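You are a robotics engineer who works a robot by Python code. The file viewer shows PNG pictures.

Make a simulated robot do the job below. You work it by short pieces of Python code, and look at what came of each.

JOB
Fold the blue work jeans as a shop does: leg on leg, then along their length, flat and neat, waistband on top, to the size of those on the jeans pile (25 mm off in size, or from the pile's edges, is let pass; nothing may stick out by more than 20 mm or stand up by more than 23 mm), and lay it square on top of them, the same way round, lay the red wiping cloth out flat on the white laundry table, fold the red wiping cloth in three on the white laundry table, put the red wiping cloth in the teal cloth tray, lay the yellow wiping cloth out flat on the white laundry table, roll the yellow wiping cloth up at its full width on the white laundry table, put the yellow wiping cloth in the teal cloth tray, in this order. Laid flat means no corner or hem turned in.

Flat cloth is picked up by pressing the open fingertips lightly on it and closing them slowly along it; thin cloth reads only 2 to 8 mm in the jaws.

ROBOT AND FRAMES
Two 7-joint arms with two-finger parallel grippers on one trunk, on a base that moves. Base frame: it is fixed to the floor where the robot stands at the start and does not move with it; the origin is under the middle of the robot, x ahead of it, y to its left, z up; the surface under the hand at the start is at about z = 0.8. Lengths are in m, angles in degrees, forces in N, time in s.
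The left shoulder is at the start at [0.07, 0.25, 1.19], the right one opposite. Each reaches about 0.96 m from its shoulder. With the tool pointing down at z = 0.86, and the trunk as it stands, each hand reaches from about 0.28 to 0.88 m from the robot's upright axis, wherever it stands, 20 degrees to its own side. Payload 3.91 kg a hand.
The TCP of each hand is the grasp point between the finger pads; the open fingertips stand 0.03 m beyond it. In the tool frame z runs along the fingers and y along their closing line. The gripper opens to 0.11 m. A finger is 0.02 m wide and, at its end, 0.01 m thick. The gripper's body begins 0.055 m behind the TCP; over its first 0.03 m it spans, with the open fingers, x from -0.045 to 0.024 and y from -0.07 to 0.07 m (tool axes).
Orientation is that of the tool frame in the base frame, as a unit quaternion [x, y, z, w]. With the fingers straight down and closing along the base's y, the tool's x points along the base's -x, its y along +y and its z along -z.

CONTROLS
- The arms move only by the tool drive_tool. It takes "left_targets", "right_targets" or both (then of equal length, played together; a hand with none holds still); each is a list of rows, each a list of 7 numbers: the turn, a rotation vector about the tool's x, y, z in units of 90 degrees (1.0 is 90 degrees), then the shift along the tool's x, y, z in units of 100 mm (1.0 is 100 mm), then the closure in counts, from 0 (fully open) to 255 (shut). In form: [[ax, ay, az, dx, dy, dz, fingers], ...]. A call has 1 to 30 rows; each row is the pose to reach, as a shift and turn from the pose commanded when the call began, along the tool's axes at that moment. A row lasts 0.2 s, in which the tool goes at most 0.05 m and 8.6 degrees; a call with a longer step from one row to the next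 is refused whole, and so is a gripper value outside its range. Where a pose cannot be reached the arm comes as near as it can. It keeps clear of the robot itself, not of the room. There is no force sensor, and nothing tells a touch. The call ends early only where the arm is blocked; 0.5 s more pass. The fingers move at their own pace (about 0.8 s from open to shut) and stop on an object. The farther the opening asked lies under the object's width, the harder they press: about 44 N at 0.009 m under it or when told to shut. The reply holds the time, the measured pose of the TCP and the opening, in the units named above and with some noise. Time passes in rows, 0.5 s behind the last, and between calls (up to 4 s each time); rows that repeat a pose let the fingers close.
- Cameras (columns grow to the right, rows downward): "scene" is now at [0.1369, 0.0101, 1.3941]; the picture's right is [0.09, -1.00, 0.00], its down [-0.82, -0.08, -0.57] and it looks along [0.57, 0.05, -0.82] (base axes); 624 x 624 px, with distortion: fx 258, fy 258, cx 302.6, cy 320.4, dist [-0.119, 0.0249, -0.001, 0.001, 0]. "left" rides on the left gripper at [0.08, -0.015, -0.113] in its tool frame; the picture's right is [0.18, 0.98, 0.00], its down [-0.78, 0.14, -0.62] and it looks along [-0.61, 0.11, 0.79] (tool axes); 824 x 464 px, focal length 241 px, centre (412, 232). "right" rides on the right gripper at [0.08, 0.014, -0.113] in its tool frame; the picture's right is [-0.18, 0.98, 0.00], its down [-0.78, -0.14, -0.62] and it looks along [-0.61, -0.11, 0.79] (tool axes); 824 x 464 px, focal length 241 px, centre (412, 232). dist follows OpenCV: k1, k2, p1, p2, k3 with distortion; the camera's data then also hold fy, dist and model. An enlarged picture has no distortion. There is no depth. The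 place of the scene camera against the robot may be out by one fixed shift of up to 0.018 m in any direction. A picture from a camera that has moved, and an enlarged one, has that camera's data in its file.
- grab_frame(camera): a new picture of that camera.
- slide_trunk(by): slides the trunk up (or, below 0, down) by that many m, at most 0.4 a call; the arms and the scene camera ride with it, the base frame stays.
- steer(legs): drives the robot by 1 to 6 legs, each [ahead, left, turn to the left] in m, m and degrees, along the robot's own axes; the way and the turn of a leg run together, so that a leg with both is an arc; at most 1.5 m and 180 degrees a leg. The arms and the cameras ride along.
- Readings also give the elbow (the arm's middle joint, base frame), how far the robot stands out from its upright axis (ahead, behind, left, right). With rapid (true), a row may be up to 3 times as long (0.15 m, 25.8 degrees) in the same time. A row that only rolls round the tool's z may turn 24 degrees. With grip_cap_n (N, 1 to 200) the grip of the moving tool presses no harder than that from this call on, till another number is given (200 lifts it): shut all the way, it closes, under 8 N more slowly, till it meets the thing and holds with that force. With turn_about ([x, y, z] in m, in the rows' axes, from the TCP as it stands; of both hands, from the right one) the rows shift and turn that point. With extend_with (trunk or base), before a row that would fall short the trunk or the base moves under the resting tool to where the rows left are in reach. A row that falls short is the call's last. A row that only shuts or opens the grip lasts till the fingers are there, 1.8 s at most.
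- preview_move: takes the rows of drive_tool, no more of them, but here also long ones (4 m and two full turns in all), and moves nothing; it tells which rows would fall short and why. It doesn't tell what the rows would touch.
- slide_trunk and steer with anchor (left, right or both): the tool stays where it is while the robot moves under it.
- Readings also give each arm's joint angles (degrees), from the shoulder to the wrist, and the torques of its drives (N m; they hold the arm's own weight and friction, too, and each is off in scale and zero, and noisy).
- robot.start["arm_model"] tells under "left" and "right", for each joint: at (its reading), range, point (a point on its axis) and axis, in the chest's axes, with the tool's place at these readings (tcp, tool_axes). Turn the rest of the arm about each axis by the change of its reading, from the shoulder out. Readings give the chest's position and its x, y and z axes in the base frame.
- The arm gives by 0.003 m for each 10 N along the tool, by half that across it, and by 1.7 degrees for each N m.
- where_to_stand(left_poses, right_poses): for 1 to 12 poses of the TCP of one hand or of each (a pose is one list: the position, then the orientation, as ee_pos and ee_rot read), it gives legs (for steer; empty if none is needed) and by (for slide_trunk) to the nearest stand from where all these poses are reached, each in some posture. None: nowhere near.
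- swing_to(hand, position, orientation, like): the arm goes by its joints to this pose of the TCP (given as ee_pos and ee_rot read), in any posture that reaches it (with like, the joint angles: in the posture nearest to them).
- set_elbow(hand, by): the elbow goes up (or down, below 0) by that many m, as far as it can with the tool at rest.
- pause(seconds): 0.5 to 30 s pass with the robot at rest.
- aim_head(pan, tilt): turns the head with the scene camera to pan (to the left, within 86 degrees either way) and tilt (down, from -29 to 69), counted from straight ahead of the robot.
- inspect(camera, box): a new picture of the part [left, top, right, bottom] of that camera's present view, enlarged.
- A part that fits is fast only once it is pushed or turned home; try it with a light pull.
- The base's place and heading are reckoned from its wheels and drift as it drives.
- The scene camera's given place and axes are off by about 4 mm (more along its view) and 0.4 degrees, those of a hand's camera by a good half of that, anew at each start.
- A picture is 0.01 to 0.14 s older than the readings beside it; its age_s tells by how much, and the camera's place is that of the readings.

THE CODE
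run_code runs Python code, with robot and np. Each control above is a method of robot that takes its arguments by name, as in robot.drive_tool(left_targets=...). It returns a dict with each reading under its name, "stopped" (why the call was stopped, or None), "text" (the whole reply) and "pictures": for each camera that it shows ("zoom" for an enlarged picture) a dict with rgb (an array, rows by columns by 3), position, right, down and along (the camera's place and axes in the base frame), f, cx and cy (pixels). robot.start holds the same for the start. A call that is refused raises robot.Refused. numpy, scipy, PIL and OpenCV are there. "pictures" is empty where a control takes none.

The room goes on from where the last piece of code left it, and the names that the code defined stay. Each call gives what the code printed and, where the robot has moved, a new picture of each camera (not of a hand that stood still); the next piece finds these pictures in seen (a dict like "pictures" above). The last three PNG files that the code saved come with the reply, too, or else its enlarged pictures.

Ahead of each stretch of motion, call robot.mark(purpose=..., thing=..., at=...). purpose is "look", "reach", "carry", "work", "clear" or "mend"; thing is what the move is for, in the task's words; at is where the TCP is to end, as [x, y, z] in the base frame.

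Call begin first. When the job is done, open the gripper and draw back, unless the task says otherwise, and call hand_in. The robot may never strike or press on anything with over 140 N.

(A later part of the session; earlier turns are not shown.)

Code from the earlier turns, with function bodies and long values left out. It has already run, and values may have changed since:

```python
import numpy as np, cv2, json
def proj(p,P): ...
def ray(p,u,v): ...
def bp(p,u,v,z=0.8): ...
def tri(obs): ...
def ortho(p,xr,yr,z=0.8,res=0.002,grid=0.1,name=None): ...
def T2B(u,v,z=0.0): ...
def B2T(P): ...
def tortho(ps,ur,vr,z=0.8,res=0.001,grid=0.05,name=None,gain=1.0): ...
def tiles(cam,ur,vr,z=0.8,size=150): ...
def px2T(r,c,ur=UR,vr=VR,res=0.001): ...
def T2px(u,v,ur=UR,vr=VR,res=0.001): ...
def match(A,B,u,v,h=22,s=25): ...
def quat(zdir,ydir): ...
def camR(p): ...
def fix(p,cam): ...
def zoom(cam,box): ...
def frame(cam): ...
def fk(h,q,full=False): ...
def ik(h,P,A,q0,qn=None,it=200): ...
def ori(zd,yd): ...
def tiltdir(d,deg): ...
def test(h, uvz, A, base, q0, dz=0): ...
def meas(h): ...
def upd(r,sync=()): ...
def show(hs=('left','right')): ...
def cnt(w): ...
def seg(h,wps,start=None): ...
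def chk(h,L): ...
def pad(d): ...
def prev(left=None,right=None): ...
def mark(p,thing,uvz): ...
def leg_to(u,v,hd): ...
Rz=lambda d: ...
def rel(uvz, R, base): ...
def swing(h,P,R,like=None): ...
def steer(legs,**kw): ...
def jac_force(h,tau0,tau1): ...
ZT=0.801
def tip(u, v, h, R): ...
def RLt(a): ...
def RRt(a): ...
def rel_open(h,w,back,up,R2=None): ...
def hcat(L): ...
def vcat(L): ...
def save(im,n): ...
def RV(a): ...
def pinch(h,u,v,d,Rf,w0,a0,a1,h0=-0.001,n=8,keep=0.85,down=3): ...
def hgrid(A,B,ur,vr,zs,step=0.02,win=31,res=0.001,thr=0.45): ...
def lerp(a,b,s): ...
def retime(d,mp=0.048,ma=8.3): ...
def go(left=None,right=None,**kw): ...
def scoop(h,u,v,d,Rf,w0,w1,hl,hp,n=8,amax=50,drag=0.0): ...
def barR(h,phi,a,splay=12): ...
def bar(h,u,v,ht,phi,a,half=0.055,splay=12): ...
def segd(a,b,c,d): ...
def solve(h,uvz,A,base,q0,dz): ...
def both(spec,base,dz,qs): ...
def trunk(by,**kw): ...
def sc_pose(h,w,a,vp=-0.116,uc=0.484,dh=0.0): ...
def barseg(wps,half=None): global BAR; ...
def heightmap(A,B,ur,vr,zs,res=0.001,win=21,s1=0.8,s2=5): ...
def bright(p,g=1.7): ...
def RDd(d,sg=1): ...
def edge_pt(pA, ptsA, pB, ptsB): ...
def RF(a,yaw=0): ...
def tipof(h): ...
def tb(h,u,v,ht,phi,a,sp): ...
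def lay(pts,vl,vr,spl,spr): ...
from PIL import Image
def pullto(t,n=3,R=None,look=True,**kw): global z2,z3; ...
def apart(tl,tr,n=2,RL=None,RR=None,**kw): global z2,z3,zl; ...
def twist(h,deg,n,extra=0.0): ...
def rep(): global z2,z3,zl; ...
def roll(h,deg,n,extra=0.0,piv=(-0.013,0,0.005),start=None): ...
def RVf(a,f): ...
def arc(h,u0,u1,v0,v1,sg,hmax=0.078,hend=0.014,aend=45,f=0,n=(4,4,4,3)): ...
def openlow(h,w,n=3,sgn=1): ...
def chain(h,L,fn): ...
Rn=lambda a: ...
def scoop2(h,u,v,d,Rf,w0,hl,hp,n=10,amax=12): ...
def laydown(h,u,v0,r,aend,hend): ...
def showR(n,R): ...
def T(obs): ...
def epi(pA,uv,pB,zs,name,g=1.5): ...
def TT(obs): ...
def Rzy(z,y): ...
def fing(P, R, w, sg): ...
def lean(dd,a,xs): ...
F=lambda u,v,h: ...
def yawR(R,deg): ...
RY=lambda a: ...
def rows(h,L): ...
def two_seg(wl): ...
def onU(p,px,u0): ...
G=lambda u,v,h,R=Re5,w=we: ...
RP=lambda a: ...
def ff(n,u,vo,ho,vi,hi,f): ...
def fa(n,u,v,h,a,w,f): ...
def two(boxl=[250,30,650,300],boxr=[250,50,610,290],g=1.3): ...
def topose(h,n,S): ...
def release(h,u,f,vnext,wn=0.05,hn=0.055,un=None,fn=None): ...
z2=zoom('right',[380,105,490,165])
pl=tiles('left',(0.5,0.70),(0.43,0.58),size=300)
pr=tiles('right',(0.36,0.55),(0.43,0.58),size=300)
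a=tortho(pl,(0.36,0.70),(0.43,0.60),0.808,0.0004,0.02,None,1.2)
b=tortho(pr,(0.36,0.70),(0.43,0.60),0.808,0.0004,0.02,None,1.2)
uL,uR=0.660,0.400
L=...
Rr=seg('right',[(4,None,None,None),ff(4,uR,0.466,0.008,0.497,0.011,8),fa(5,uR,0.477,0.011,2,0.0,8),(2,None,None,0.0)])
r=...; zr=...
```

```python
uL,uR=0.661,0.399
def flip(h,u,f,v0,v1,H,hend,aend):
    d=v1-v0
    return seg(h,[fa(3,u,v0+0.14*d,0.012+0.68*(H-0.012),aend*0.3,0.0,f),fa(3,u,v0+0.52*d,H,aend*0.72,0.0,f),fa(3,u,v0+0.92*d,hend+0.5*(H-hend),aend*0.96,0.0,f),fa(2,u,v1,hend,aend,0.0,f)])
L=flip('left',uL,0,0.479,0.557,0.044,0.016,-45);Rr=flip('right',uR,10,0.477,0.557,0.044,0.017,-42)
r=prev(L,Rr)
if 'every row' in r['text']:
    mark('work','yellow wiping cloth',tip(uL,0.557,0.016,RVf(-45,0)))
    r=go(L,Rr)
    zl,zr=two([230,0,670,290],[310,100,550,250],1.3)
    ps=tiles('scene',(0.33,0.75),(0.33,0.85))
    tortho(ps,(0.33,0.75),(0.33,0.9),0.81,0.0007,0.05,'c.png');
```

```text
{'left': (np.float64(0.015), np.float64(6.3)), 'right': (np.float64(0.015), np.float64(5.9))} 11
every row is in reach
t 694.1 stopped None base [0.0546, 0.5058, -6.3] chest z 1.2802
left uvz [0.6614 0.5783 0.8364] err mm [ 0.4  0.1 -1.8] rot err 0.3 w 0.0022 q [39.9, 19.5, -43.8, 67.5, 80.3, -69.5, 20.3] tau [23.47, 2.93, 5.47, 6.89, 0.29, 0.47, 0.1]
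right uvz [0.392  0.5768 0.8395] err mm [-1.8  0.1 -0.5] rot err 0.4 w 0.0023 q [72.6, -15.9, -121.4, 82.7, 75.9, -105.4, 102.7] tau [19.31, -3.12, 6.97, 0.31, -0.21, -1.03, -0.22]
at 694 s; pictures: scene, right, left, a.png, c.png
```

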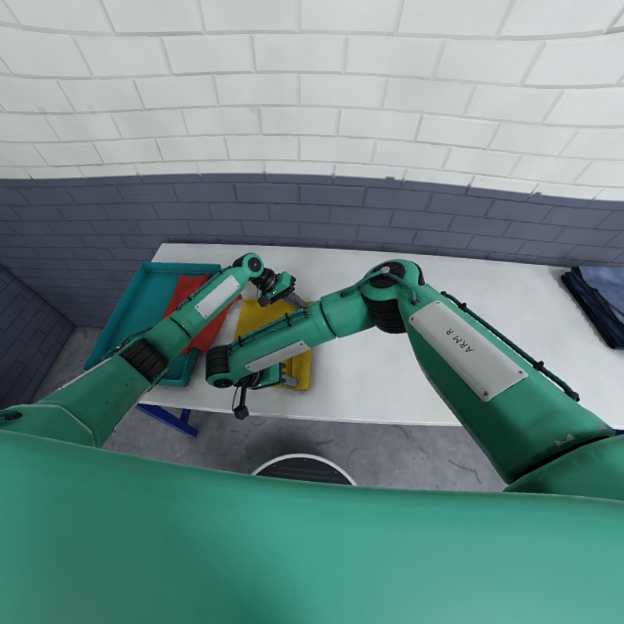

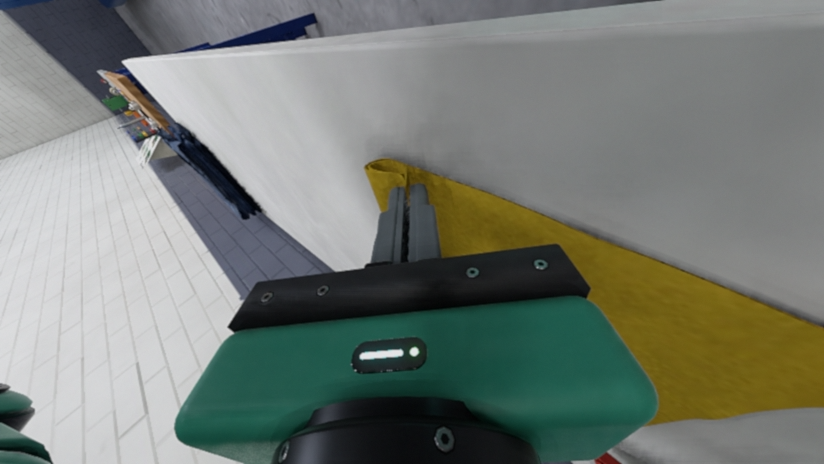

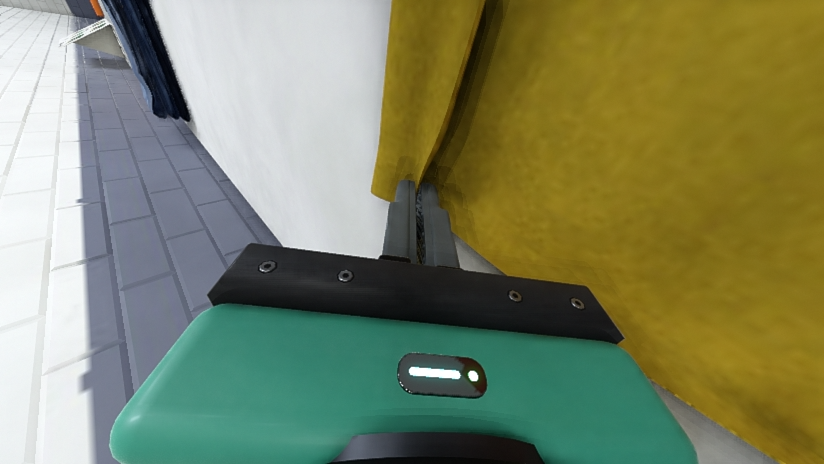

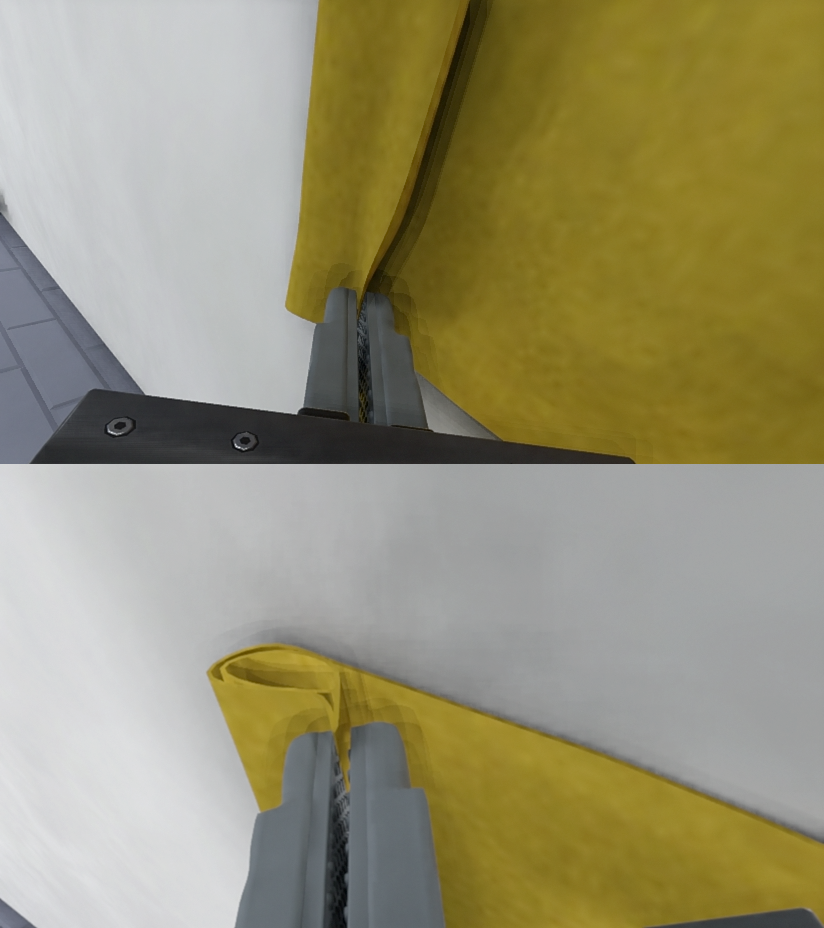

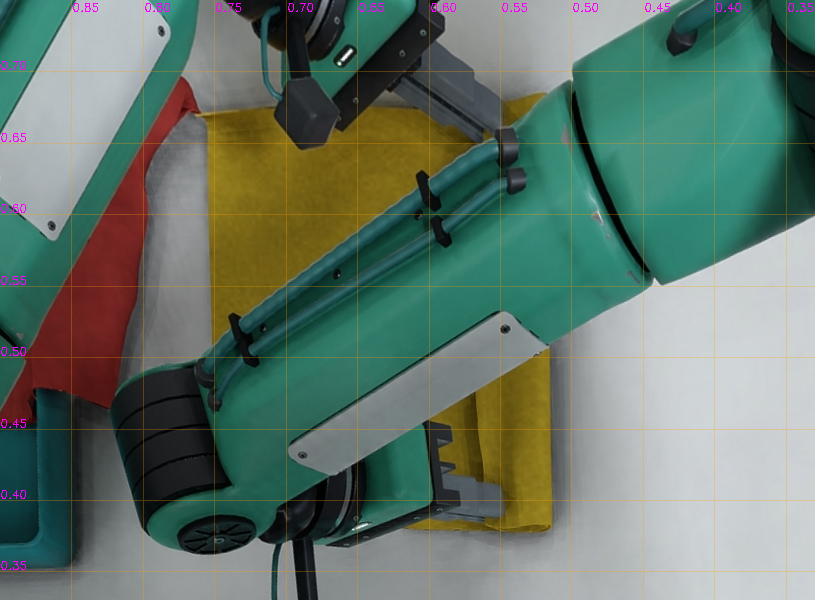

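```python
L=release('left',uL,0,0.528,wn=0.045,hn=0.05,un=0.66);Rr=release('right',uR,10,0.528,wn=0.045,hn=0.05,un=0.40,fn=8)
r=prev(L,Rr)
if 'every row' in r['text']:
    mark('clear','yellow wiping cloth',tip(0.66,0.528,0.05,RVf(0,0)))
    r=go(L,Rr)
    mark('reach','yellow wiping cloth',tip(0.66,0.528,0.05,RVf(0,0)))
    r=steer([leg_to(0.0,0.61,0)],anchor='both')
    zl,zr=two([270,0,650,260],[310,100,550,250],1.3)
    ps=tiles('scene',(0.33,0.75),(0.43,0.9))
    tortho(ps,(0.33,0.75),(0.43,0.95),0.81,0.0006,0.05,'c.png');
```

```text
{'left': (np.float64(0.018), np.float64(6.7)), 'right': (np.float64(0.0175), np.float64(6.4))} 12
every row is in reach
t 697.1 stopped None base [0.0546, 0.5058, -6.3] chest z 1.2775
left uvz [0.6612 0.5281 0.8801] err mm [ 1.2  0.1 -0.9] rot err 0.3 w 0.0454 q [56.7, 9.0, -64.7, 67.7, 52.2, -93.0, 50.5] tau [25.67, -1.28, 7.5, 5.64, -0.13, 0.19, 0.04]
right uvz [0.3944 0.5281 0.8808] err mm [-1.4  0.1  0.1] rot err 0.3 w 0.0451 q [76.5, 13.1, -111.5, 114.8, 58.7, -76.6, 109.2] tau [20.09, -0.18, 7.89, 1.9, -0.25, -0.39, -0.17]
t 699.9 stopped None base [0.0613, 0.6032, -6.2] chest z 1.2777
left uvz [0.6616 0.5228 0.8798] err mm [0. 0. 0.] rot err 0.0 w 0.0454 q [59.9, -5.2, -67.0, 52.7, 51.0, -90.0, 51.4] tau [27.15, -3.84, 5.91, 5.57, -0.24, 0.07, 0.07]
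right uvz [0.3951 0.5235 0.8799] err mm [0. 0. 0.] rot err 0.0 w 0.0451 q [78.7, 28.6, -115.6, 124.0, 54.6, -72.9, 105.0] tau [19.77, 0.56, 7.72, 0.95, -0.33, -0.28, -0.18]
at 700 s; pictures: scene, right, left, a.png, c.png
```

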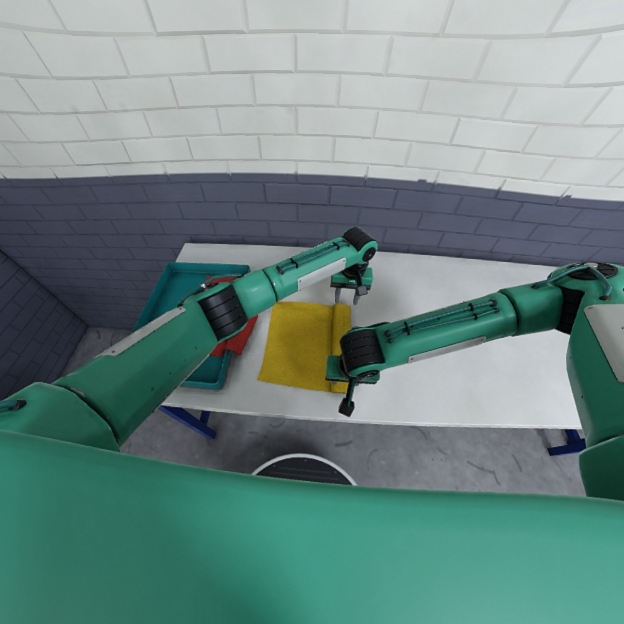

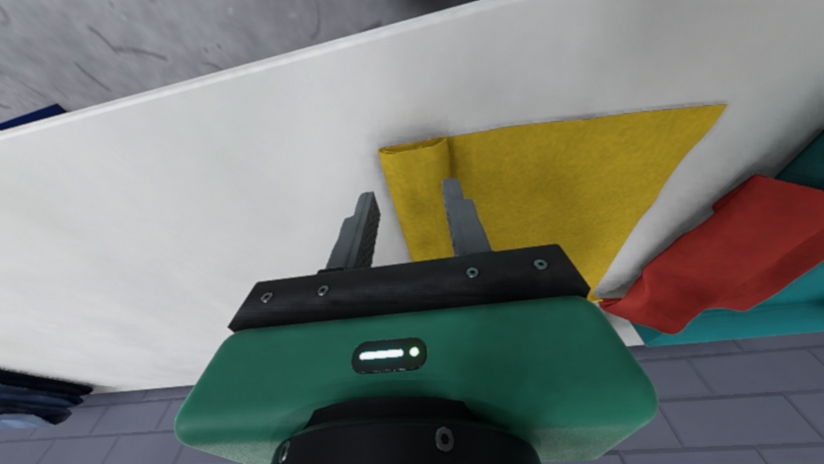

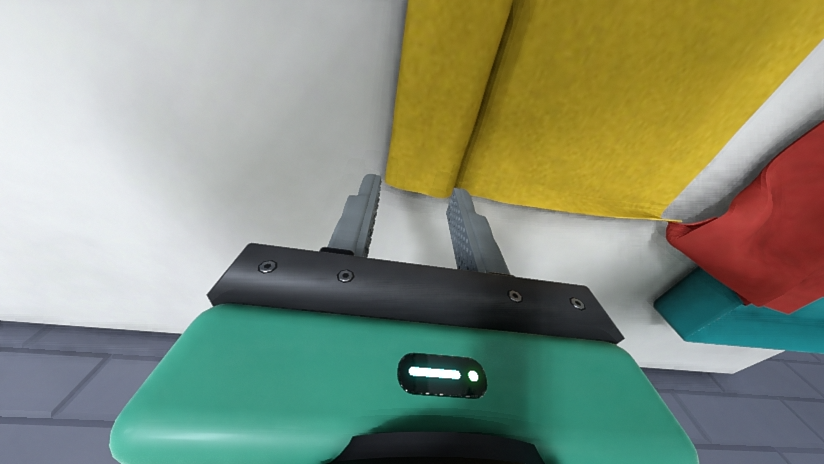

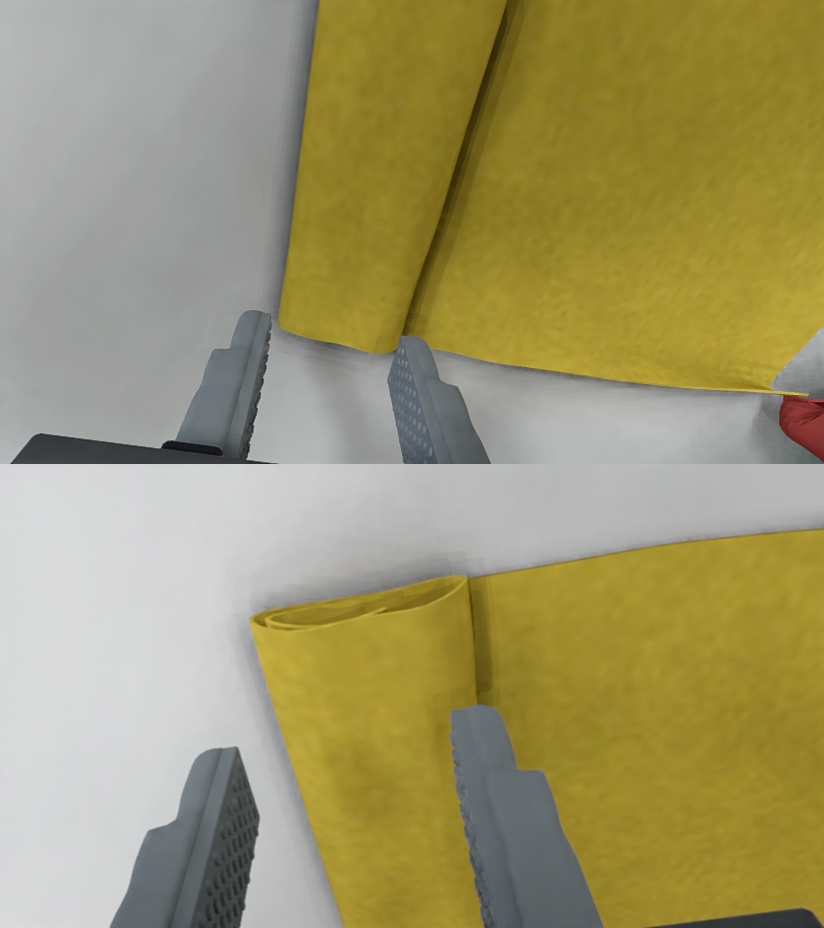

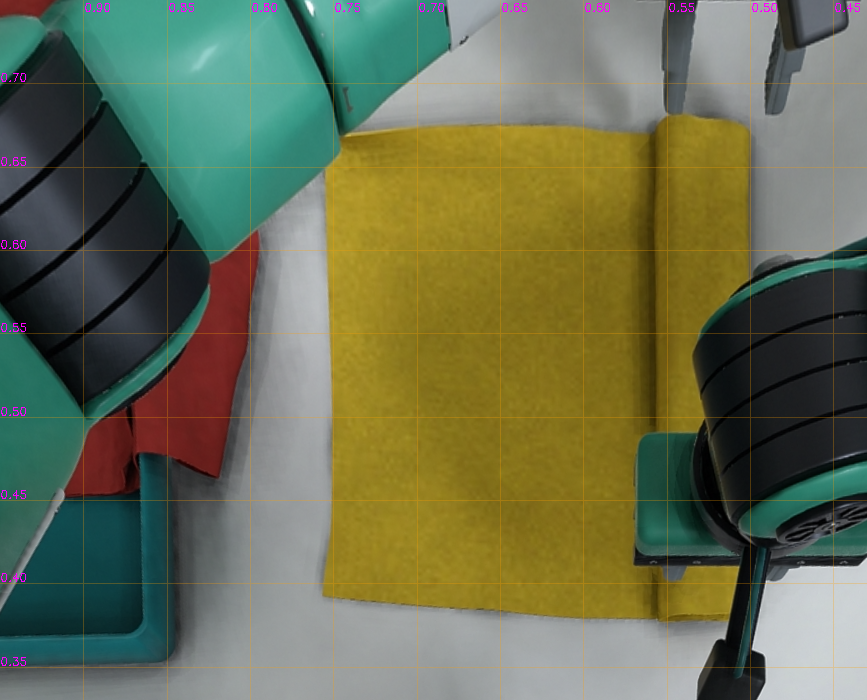

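```python
print('L rear',[np.round(B2T(bp(zl,x,y,ZT+0.006)),3) for x,y in[(280,322),(287,260)]],'front',[np.round(B2T(bp(zl,x,y,ZT+0.012)),3) for x,y in[(403,335),(420,270)]])
print('R rear',[np.round(B2T(bp(zr,x,y-464,ZT+0.006)),3) for x,y in[(252,619),(272,690)]],'front',[np.round(B2T(bp(zr,x,y-464,ZT+0.012)),3) for x,y in[(467,578),(474,660)]])
for px in [(252,619),(285,630),(350,620),(420,607),(460,590)]: print(px,onU(zr,(px[0],px[1]-464),0.379))
print(tipof('left'),tipof('right'))
```

```text
L rear [array([0.676, 0.504, 0.807]), array([0.647, 0.504, 0.807])] front [array([0.67 , 0.561, 0.813]), array([0.639, 0.559, 0.813])]
R rear [array([0.382, 0.502, 0.807]), array([0.403, 0.501, 0.807])] front [array([0.379, 0.554, 0.813]), array([0.4  , 0.555, 0.813])]
(252, 619) [0.503  0.0126]
(285, 630) [0.5115 0.0209]
(350, 620) [0.5267 0.0217]
(420, 607) [0.5427 0.0215]
(460, 590) [0.5522 0.0169]
[0.6615016  0.52297181 0.8498006 ] [0.39925592 0.52356965 0.85019435]
at 700 s; pictures: none, as the robot has not moved
```

```python
uL,uR=0.660,0.399
L=seg('left',[ff(4,uL,0.499,0.005,0.531,0.010,0),fa(5,uL,0.511,0.008,5,0.0,0),(2,None,None,0.0)])
Rr=seg('right',[ff(4,uR,0.496,0.006,0.528,0.011,8),fa(5,uR,0.508,0.009,5,0.0,8),(2,None,None,0.0)])
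r=prev(L,Rr)
if 'every row' in r['text']:
    mark('reach','yellow wiping cloth',tip(uL,0.511,0.008,RVf(5,0)))
    r=go(L,Rr)
    zl,zr=two([290,40,610,260],[310,100,550,250],1.3)
```

```text
{'left': (np.float64(0.0156), np.float64(2.1)), 'right': (np.float64(0.0158), np.float64(2.2))} 11
every row is in reach
t 702.7 stopped None base [0.0613, 0.6031, -6.2] chest z 1.2775
left uvz [0.6606 0.51   0.8411] err mm [0.6 1.6 2.2] rot err 0.1 w 0.0021 q [59.4, -11.0, -69.6, 42.0, 47.7, -87.3, 49.8] tau [25.42, -5.71, 4.52, 4.77, -0.27, 0.0, 0.01]
right uvz [0.3961 0.5071 0.8398] err mm [1.2 1.7 0.2] rot err 0.3 w 0.002 q [74.6, 33.3, -117.9, 122.2, 47.6, -64.9, 103.0] tau [18.99, 1.29, 6.64, 2.86, -0.39, -0.29, -0.14]
at 703 s; pictures: scene, right, left, a.png
```

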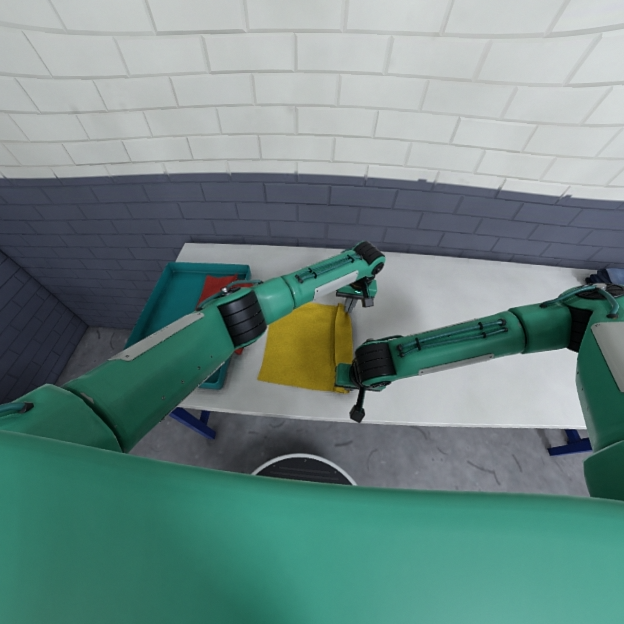

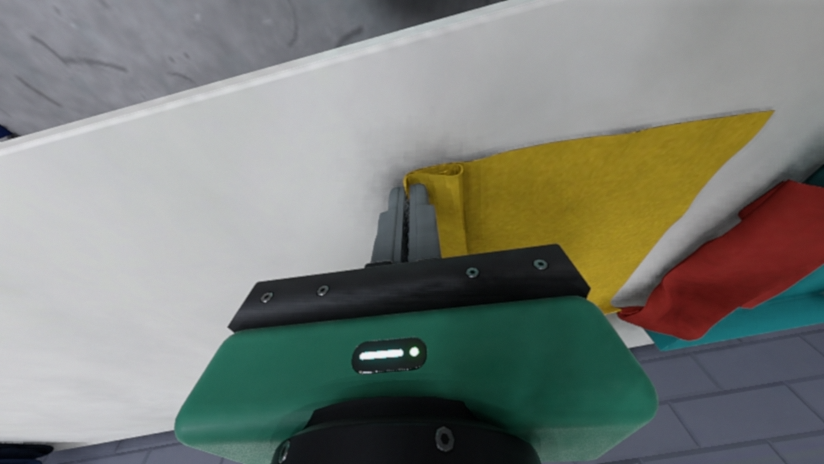

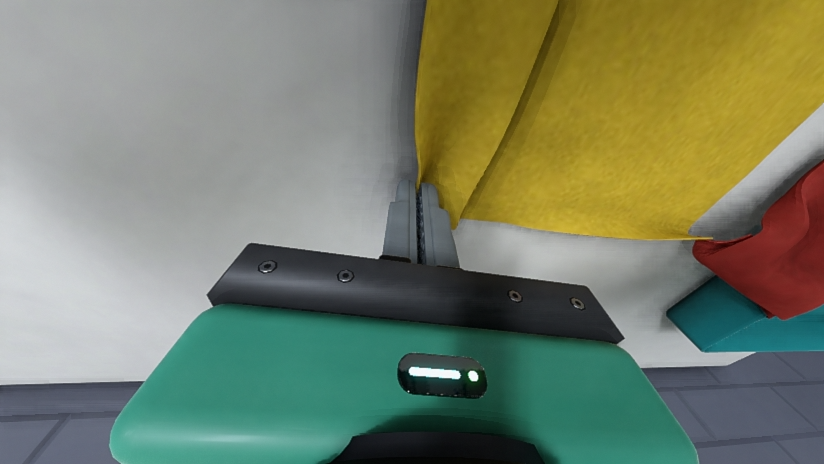

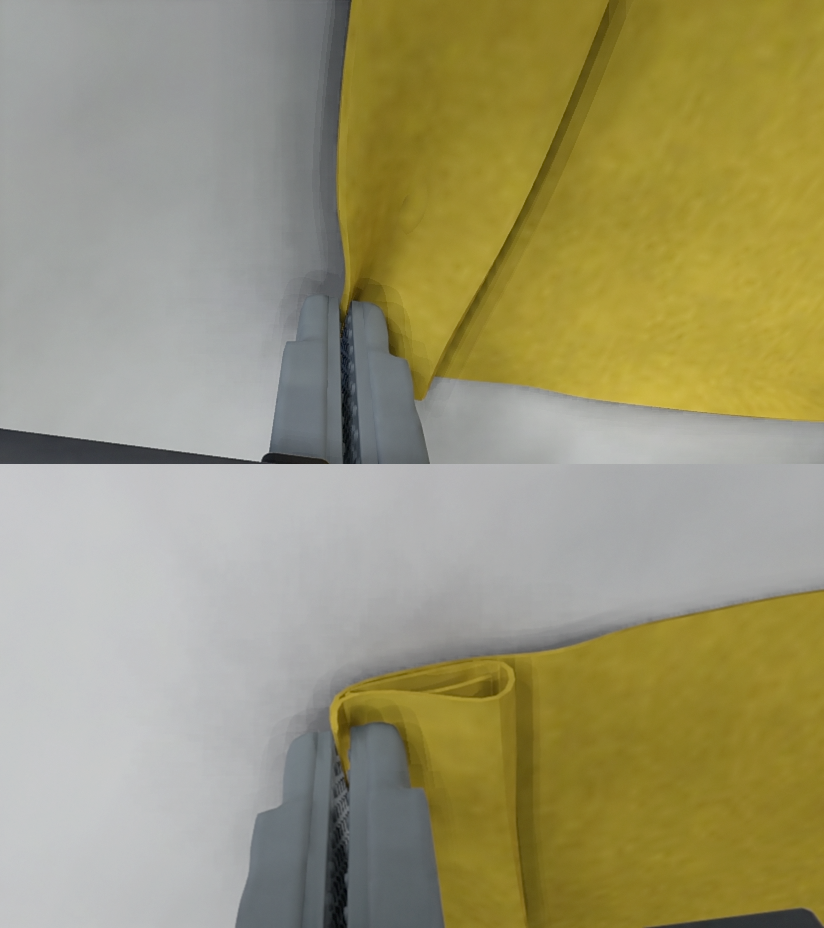

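```python
uL,uR=0.661,0.398
L=flip('left',uL,0,0.511,0.593,0.047,0.018,-45);Rr=flip('right',uR,10,0.508,0.593,0.047,0.019,-42)
r=prev(L,Rr)
if 'every row' in r['text']:
    mark('work','yellow wiping cloth',tip(uL,0.593,0.018,RVf(-45,0)))
    r=go(L,Rr)
    zl,zr=two([230,0,670,290],[310,100,550,250],1.3)
    ps=tiles('scene',(0.33,0.75),(0.43,0.9))
    tortho(ps,(0.33,0.75),(0.43,0.95),0.81,0.0006,0.05,'c.png');
```

```text
{'left': (np.float64(0.0156), np.float64(6.3)), 'right': (np.float64(0.0158), np.float64(5.9))} 11
every row is in reach
t 706.1 stopped None base [0.0613, 0.6031, -6.2] chest z 1.2794
left uvz [0.6603 0.6178 0.841 ] err mm [-0.7  3.6  0.8] rot err 0.4 w 0.0021 q [40.8, 13.0, -44.5, 65.5, 75.6, -68.1, 23.6] tau [23.83, 0.31, 5.26, 7.51, 0.38, 0.43, 0.07]
right uvz [0.3936 0.6139 0.8409] err mm [ 0.8  1.1 -1.1] rot err 0.3 w 0.002 q [75.6, -8.5, -123.6, 92.2, 75.7, -103.3, 105.8] tau [19.81, -1.59, 7.15, 0.71, -0.18, -0.79, -0.18]
at 706 s; pictures: scene, right, left, a.png, c.png
```

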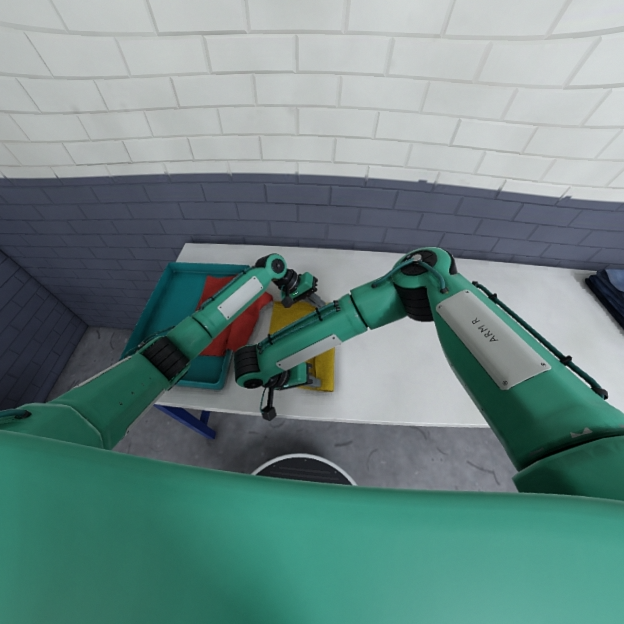

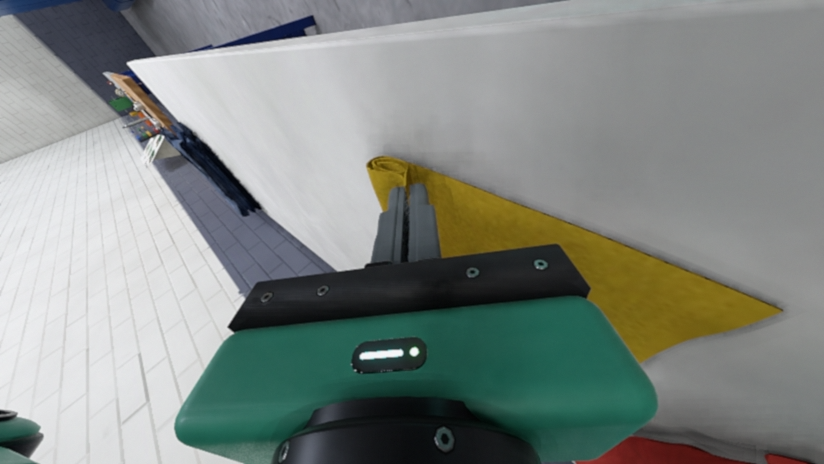

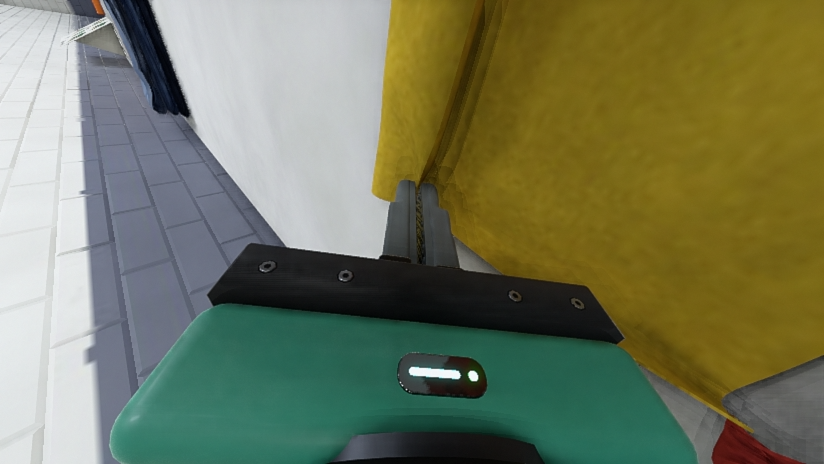

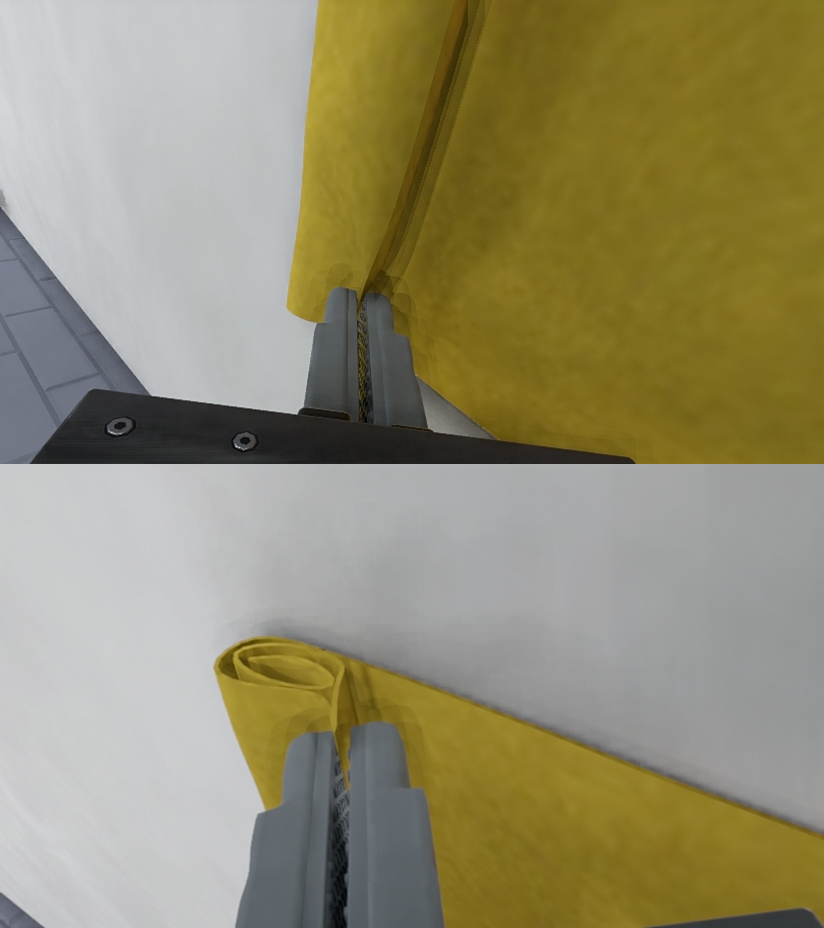

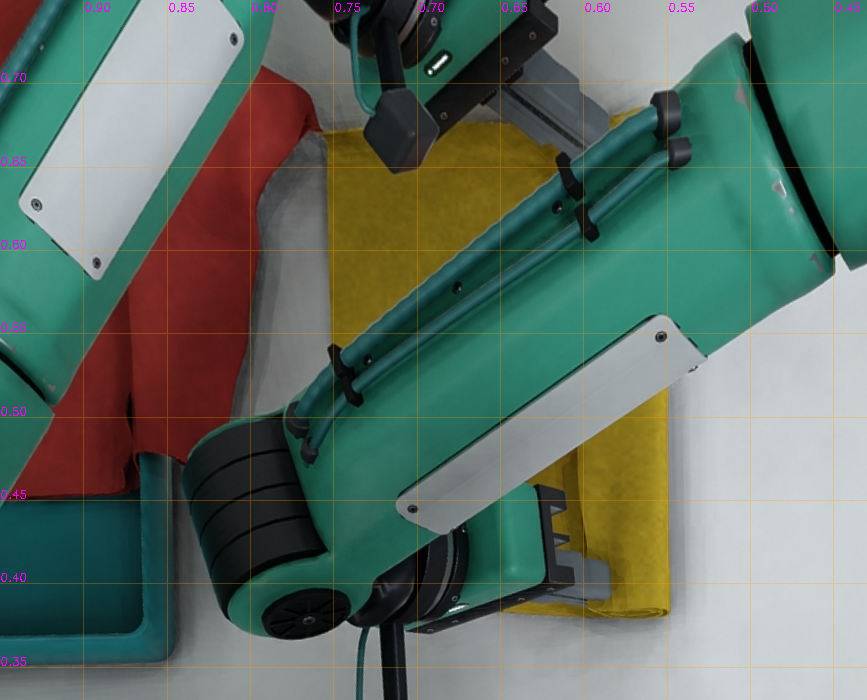

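```python
L=release('left',uL,0,0.562,wn=0.045,hn=0.052,un=0.66);Rr=release('right',uR,10,0.562,wn=0.045,hn=0.052,un=0.399,fn=8)
r=prev(L,Rr)
if 'every row' in r['text']:
    mark('clear','yellow wiping cloth',tip(0.66,0.562,0.052,RVf(0,0)))
    r=go(L,Rr)
    zl,zr=two([270,0,650,260],[310,100,550,250],1.3)
    ps=tiles('scene',(0.33,0.75),(0.43,0.9))
    tortho(ps,(0.33,0.75),(0.43,0.95),0.81,0.0006,0.05,'c.png');
```

```text
{'left': (np.float64(0.0187), np.float64(6.7)), 'right': (np.float64(0.0183), np.float64(6.4))} 12
every row is in reach
t 709.1 stopped None base [0.0613, 0.6031, -6.2] chest z 1.2773
left uvz [0.6603 0.5653 0.8842] err mm [0.3 3.3 1.2] rot err 0.2 w 0.045 q [58.5, 0.7, -65.9, 60.1, 51.1, -91.8, 51.6] tau [25.83, -4.15, 6.78, 5.27, -0.11, 0.19, 0.05]
right uvz [0.3951 0.5642 0.8819] err mm [ 0.3  2.2 -0.8] rot err 0.2 w 0.0452 q [79.7, 22.0, -115.6, 121.1, 57.1, -73.3, 108.5] tau [20.45, 0.51, 7.51, 1.78, -0.25, -0.46, -0.14]
at 709 s; pictures: scene, right, left, a.png, c.png
```

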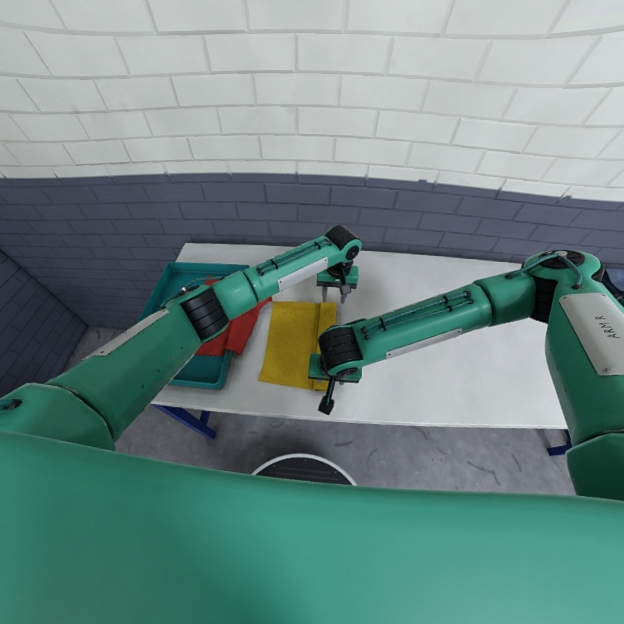

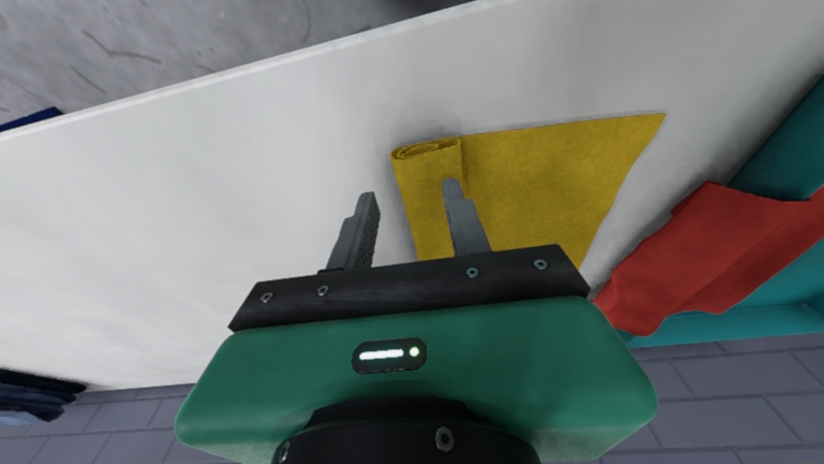

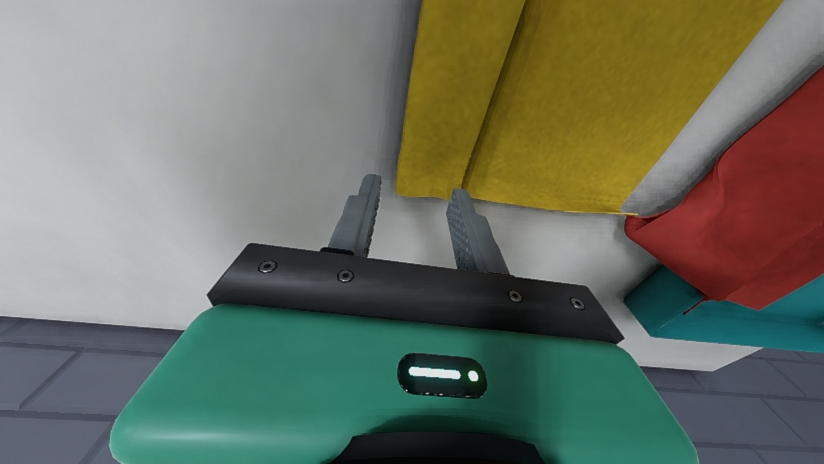

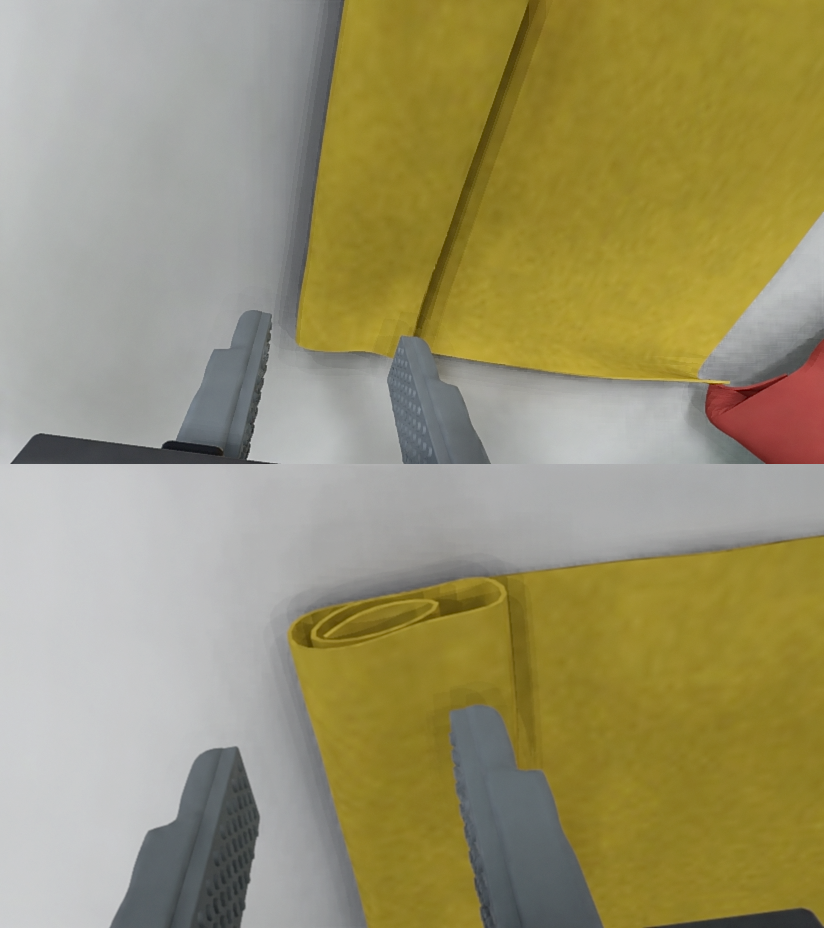

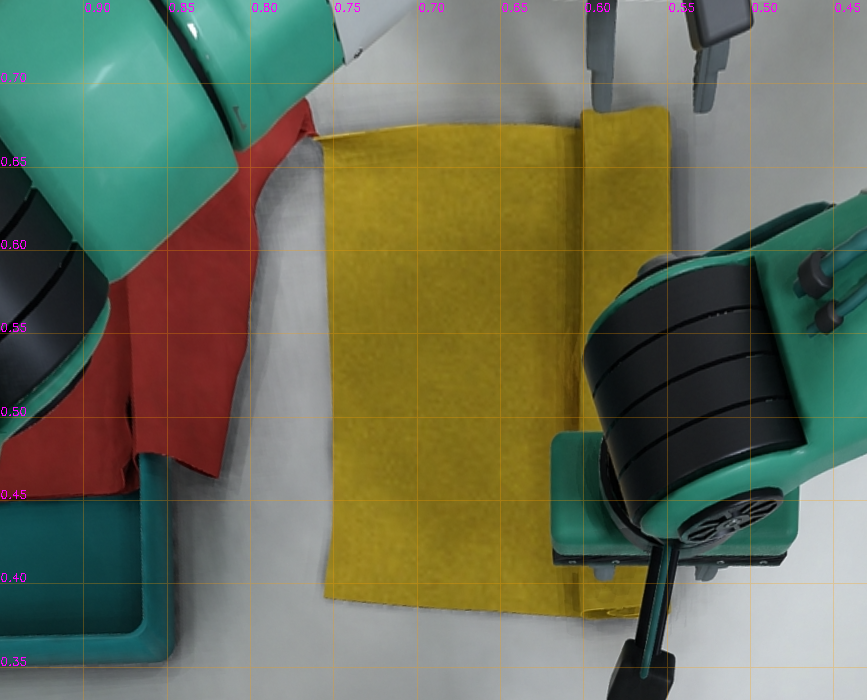

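```python
print('L rear',[np.round(B2T(bp(zl,x,y,ZT+0.015)),3) for x,y in[(297,342),(305,270)]],'front',[np.round(B2T(bp(zl,x,y,ZT+0.022)),3) for x,y in[(414,335),(434,270)]])
print('R rear',[np.round(B2T(bp(zr,x,y-464,ZT+0.012)),3) for x,y in[(289,633),(308,710)]])
for px in [(289,633),(320,650),(400,635),(470,615),(504,598)]: print(px,onU(zr,(px[0],px[1]-464),0.380))
uL,uR=0.660,0.399
L=seg('left',[ff(4,uL,0.545,0.011,0.577,0.016,0),fa(5,uL,0.556,0.014,3,0.0,0),(2,None,None,0.0)])
Rr=seg('right',[ff(4,uR,0.543,0.011,0.575,0.016,8),fa(5,uR,0.554,0.014,3,0.0,8),(2,None,None,0.0)])
r=prev(L,Rr)
if 'every row' in r['text']:
    mark('reach','yellow wiping cloth',tip(uL,0.556,0.014,RVf(3,0)))
    r=go(L,Rr)
    zl,zr=two([290,40,610,260],[310,100,550,250],1.3)
```

```text
L rear [array([0.679, 0.554, 0.816]), array([0.645, 0.553, 0.816])] front [array([0.663, 0.605, 0.823]), array([0.633, 0.605, 0.823])]
R rear [array([0.386, 0.549, 0.813]), array([0.409, 0.549, 0.813])]
(289, 633) [0.5509 0.0241]
(320, 650) [0.5584 0.0343]
(400, 635) [0.5762 0.0339]
(470, 615) [0.5919 0.0305]
(504, 598) [0.6001 0.0257]
{'left': (np.float64(0.0141), np.float64(2.2)), 'right': (np.float64(0.0142), np.float64(2.2))} 11
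every row is in reach
t 711.5 stopped None base [0.0613, 0.6031, -6.2] chest z 1.2794
left uvz [0.6608 0.5566 0.8466] err mm [0.8 2.2 1.6] rot err 0.2 w 0.0042 q [57.4, -2.8, -67.9, 53.1, 48.3, -89.1, 50.3] tau [23.57, -4.84, 4.75, 4.49, -0.01, 0.43, 0.06]
right uvz [0.3944 0.5529 0.844 ] err mm [-0.4  0.4 -0.7] rot err 0.4 w 0.0077 q [75.6, 24.5, -117.6, 118.9, 50.9, -68.2, 107.4] tau [18.31, 1.43, 5.57, 2.21, -0.4, -0.4, -0.13]
at 712 s; pictures: scene, right, left, a.png
```

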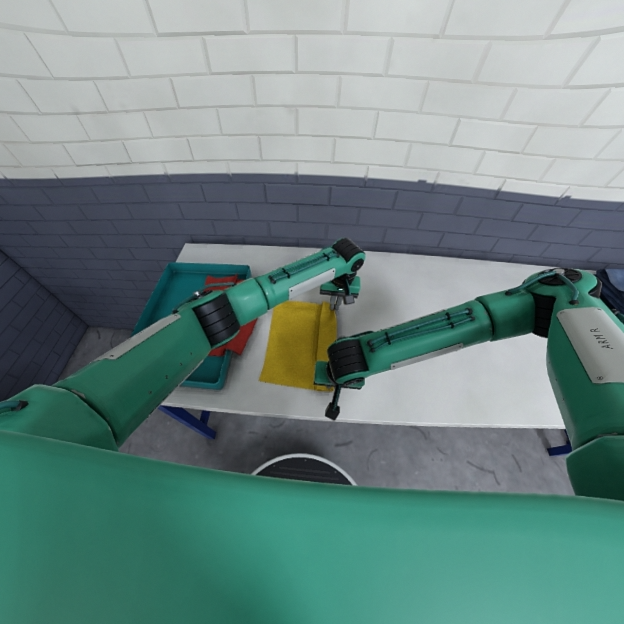

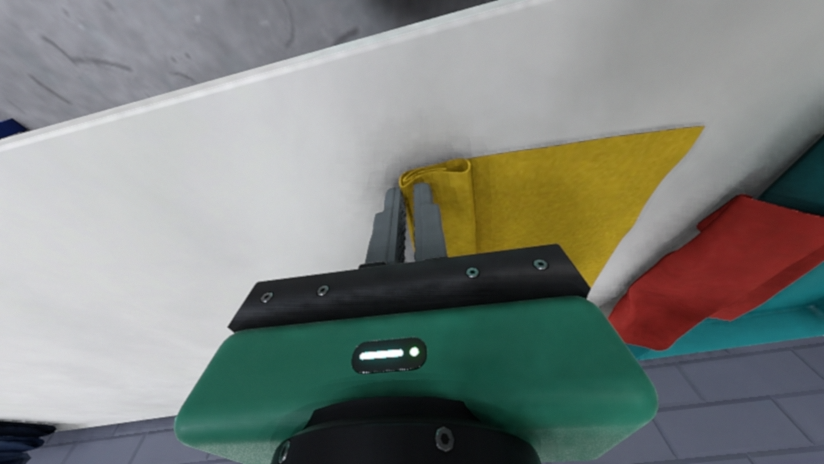

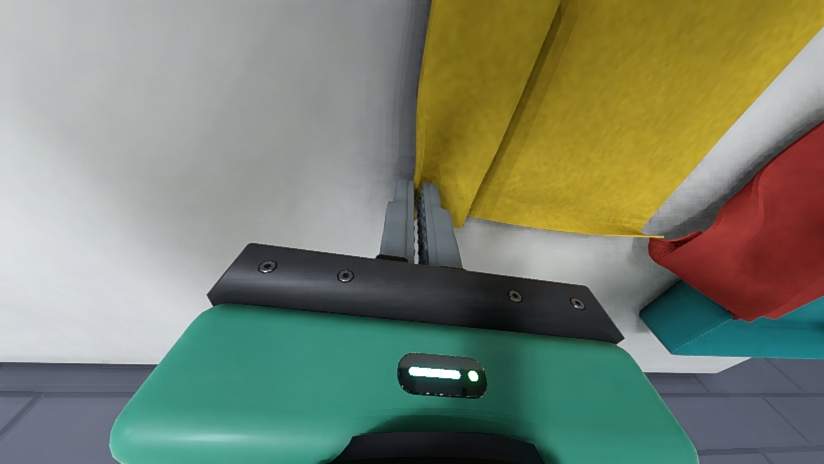

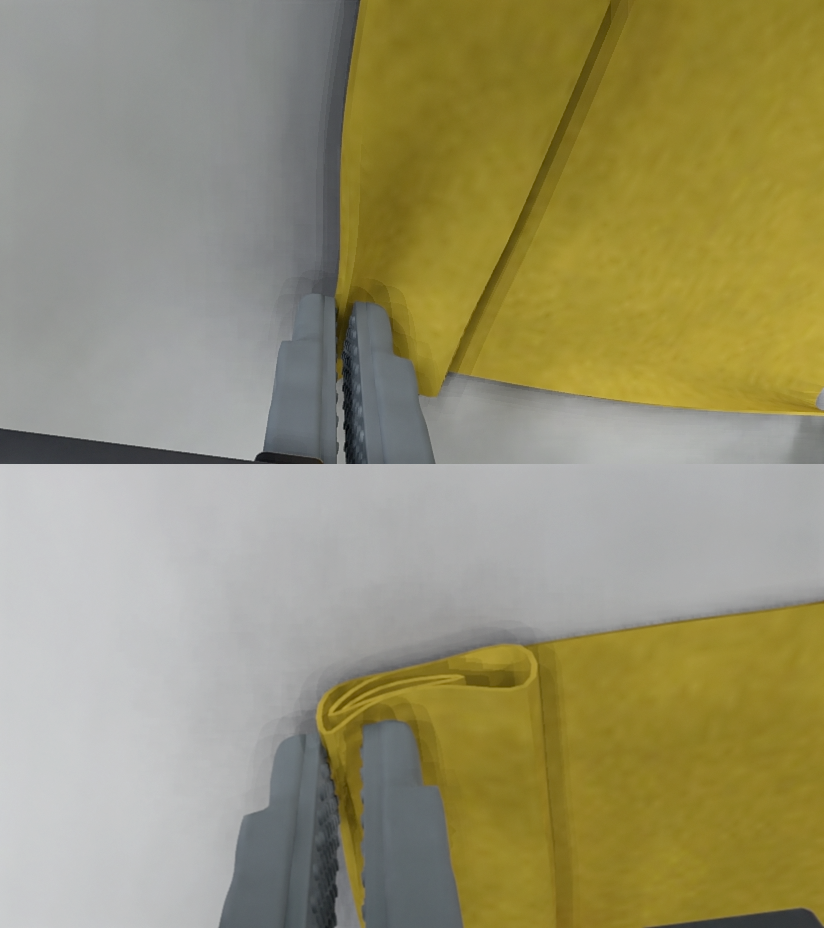

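```python
uL,uR=0.660,0.398
L=flip('left',uL,0,0.556,0.643,0.052,0.022,-44);Rr=flip('right',uR,10,0.554,0.644,0.052,0.023,-42)
r=prev(L,Rr)
if 'every row' in r['text']:
    mark('work','yellow wiping cloth',tip(uL,0.643,0.022,RVf(-44,0)))
    r=go(L,Rr)
    zl,zr=two([230,0,670,290],[310,100,550,250],1.3)
    ps=tiles('scene',(0.33,0.75),(0.43,0.9))
    tortho(ps,(0.33,0.75),(0.43,0.95),0.81,0.0006,0.05,'c.png');
```

```text
{'left': (np.float64(0.0163), np.float64(6.2)), 'right': (np.float64(0.0165), np.float64(5.9))} 11
every row is in reach
t 714.2 stopped None base [0.0613, 0.6031, -6.2] chest z 1.2771
left uvz [0.6588 0.6664 0.8457] err mm [-1.2  2.5  1.1] rot err 0.4 w 0.0031 q [40.2, 18.0, -43.2, 68.4, 78.0, -70.7, 22.4] tau [22.91, 2.85, 5.24, 6.17, -0.08, 0.38, 0.1]
right uvz [0.3927 0.6659 0.8448] err mm [-0.1  2.1 -1.2] rot err 0.4 w 0.0029 q [74.1, -14.4, -121.5, 84.8, 76.9, -105.4, 103.5] tau [19.58, -2.24, 7.39, 0.49, -0.18, -0.94, -0.23]
at 714 s; pictures: scene, right, left, a.png, c.png
```

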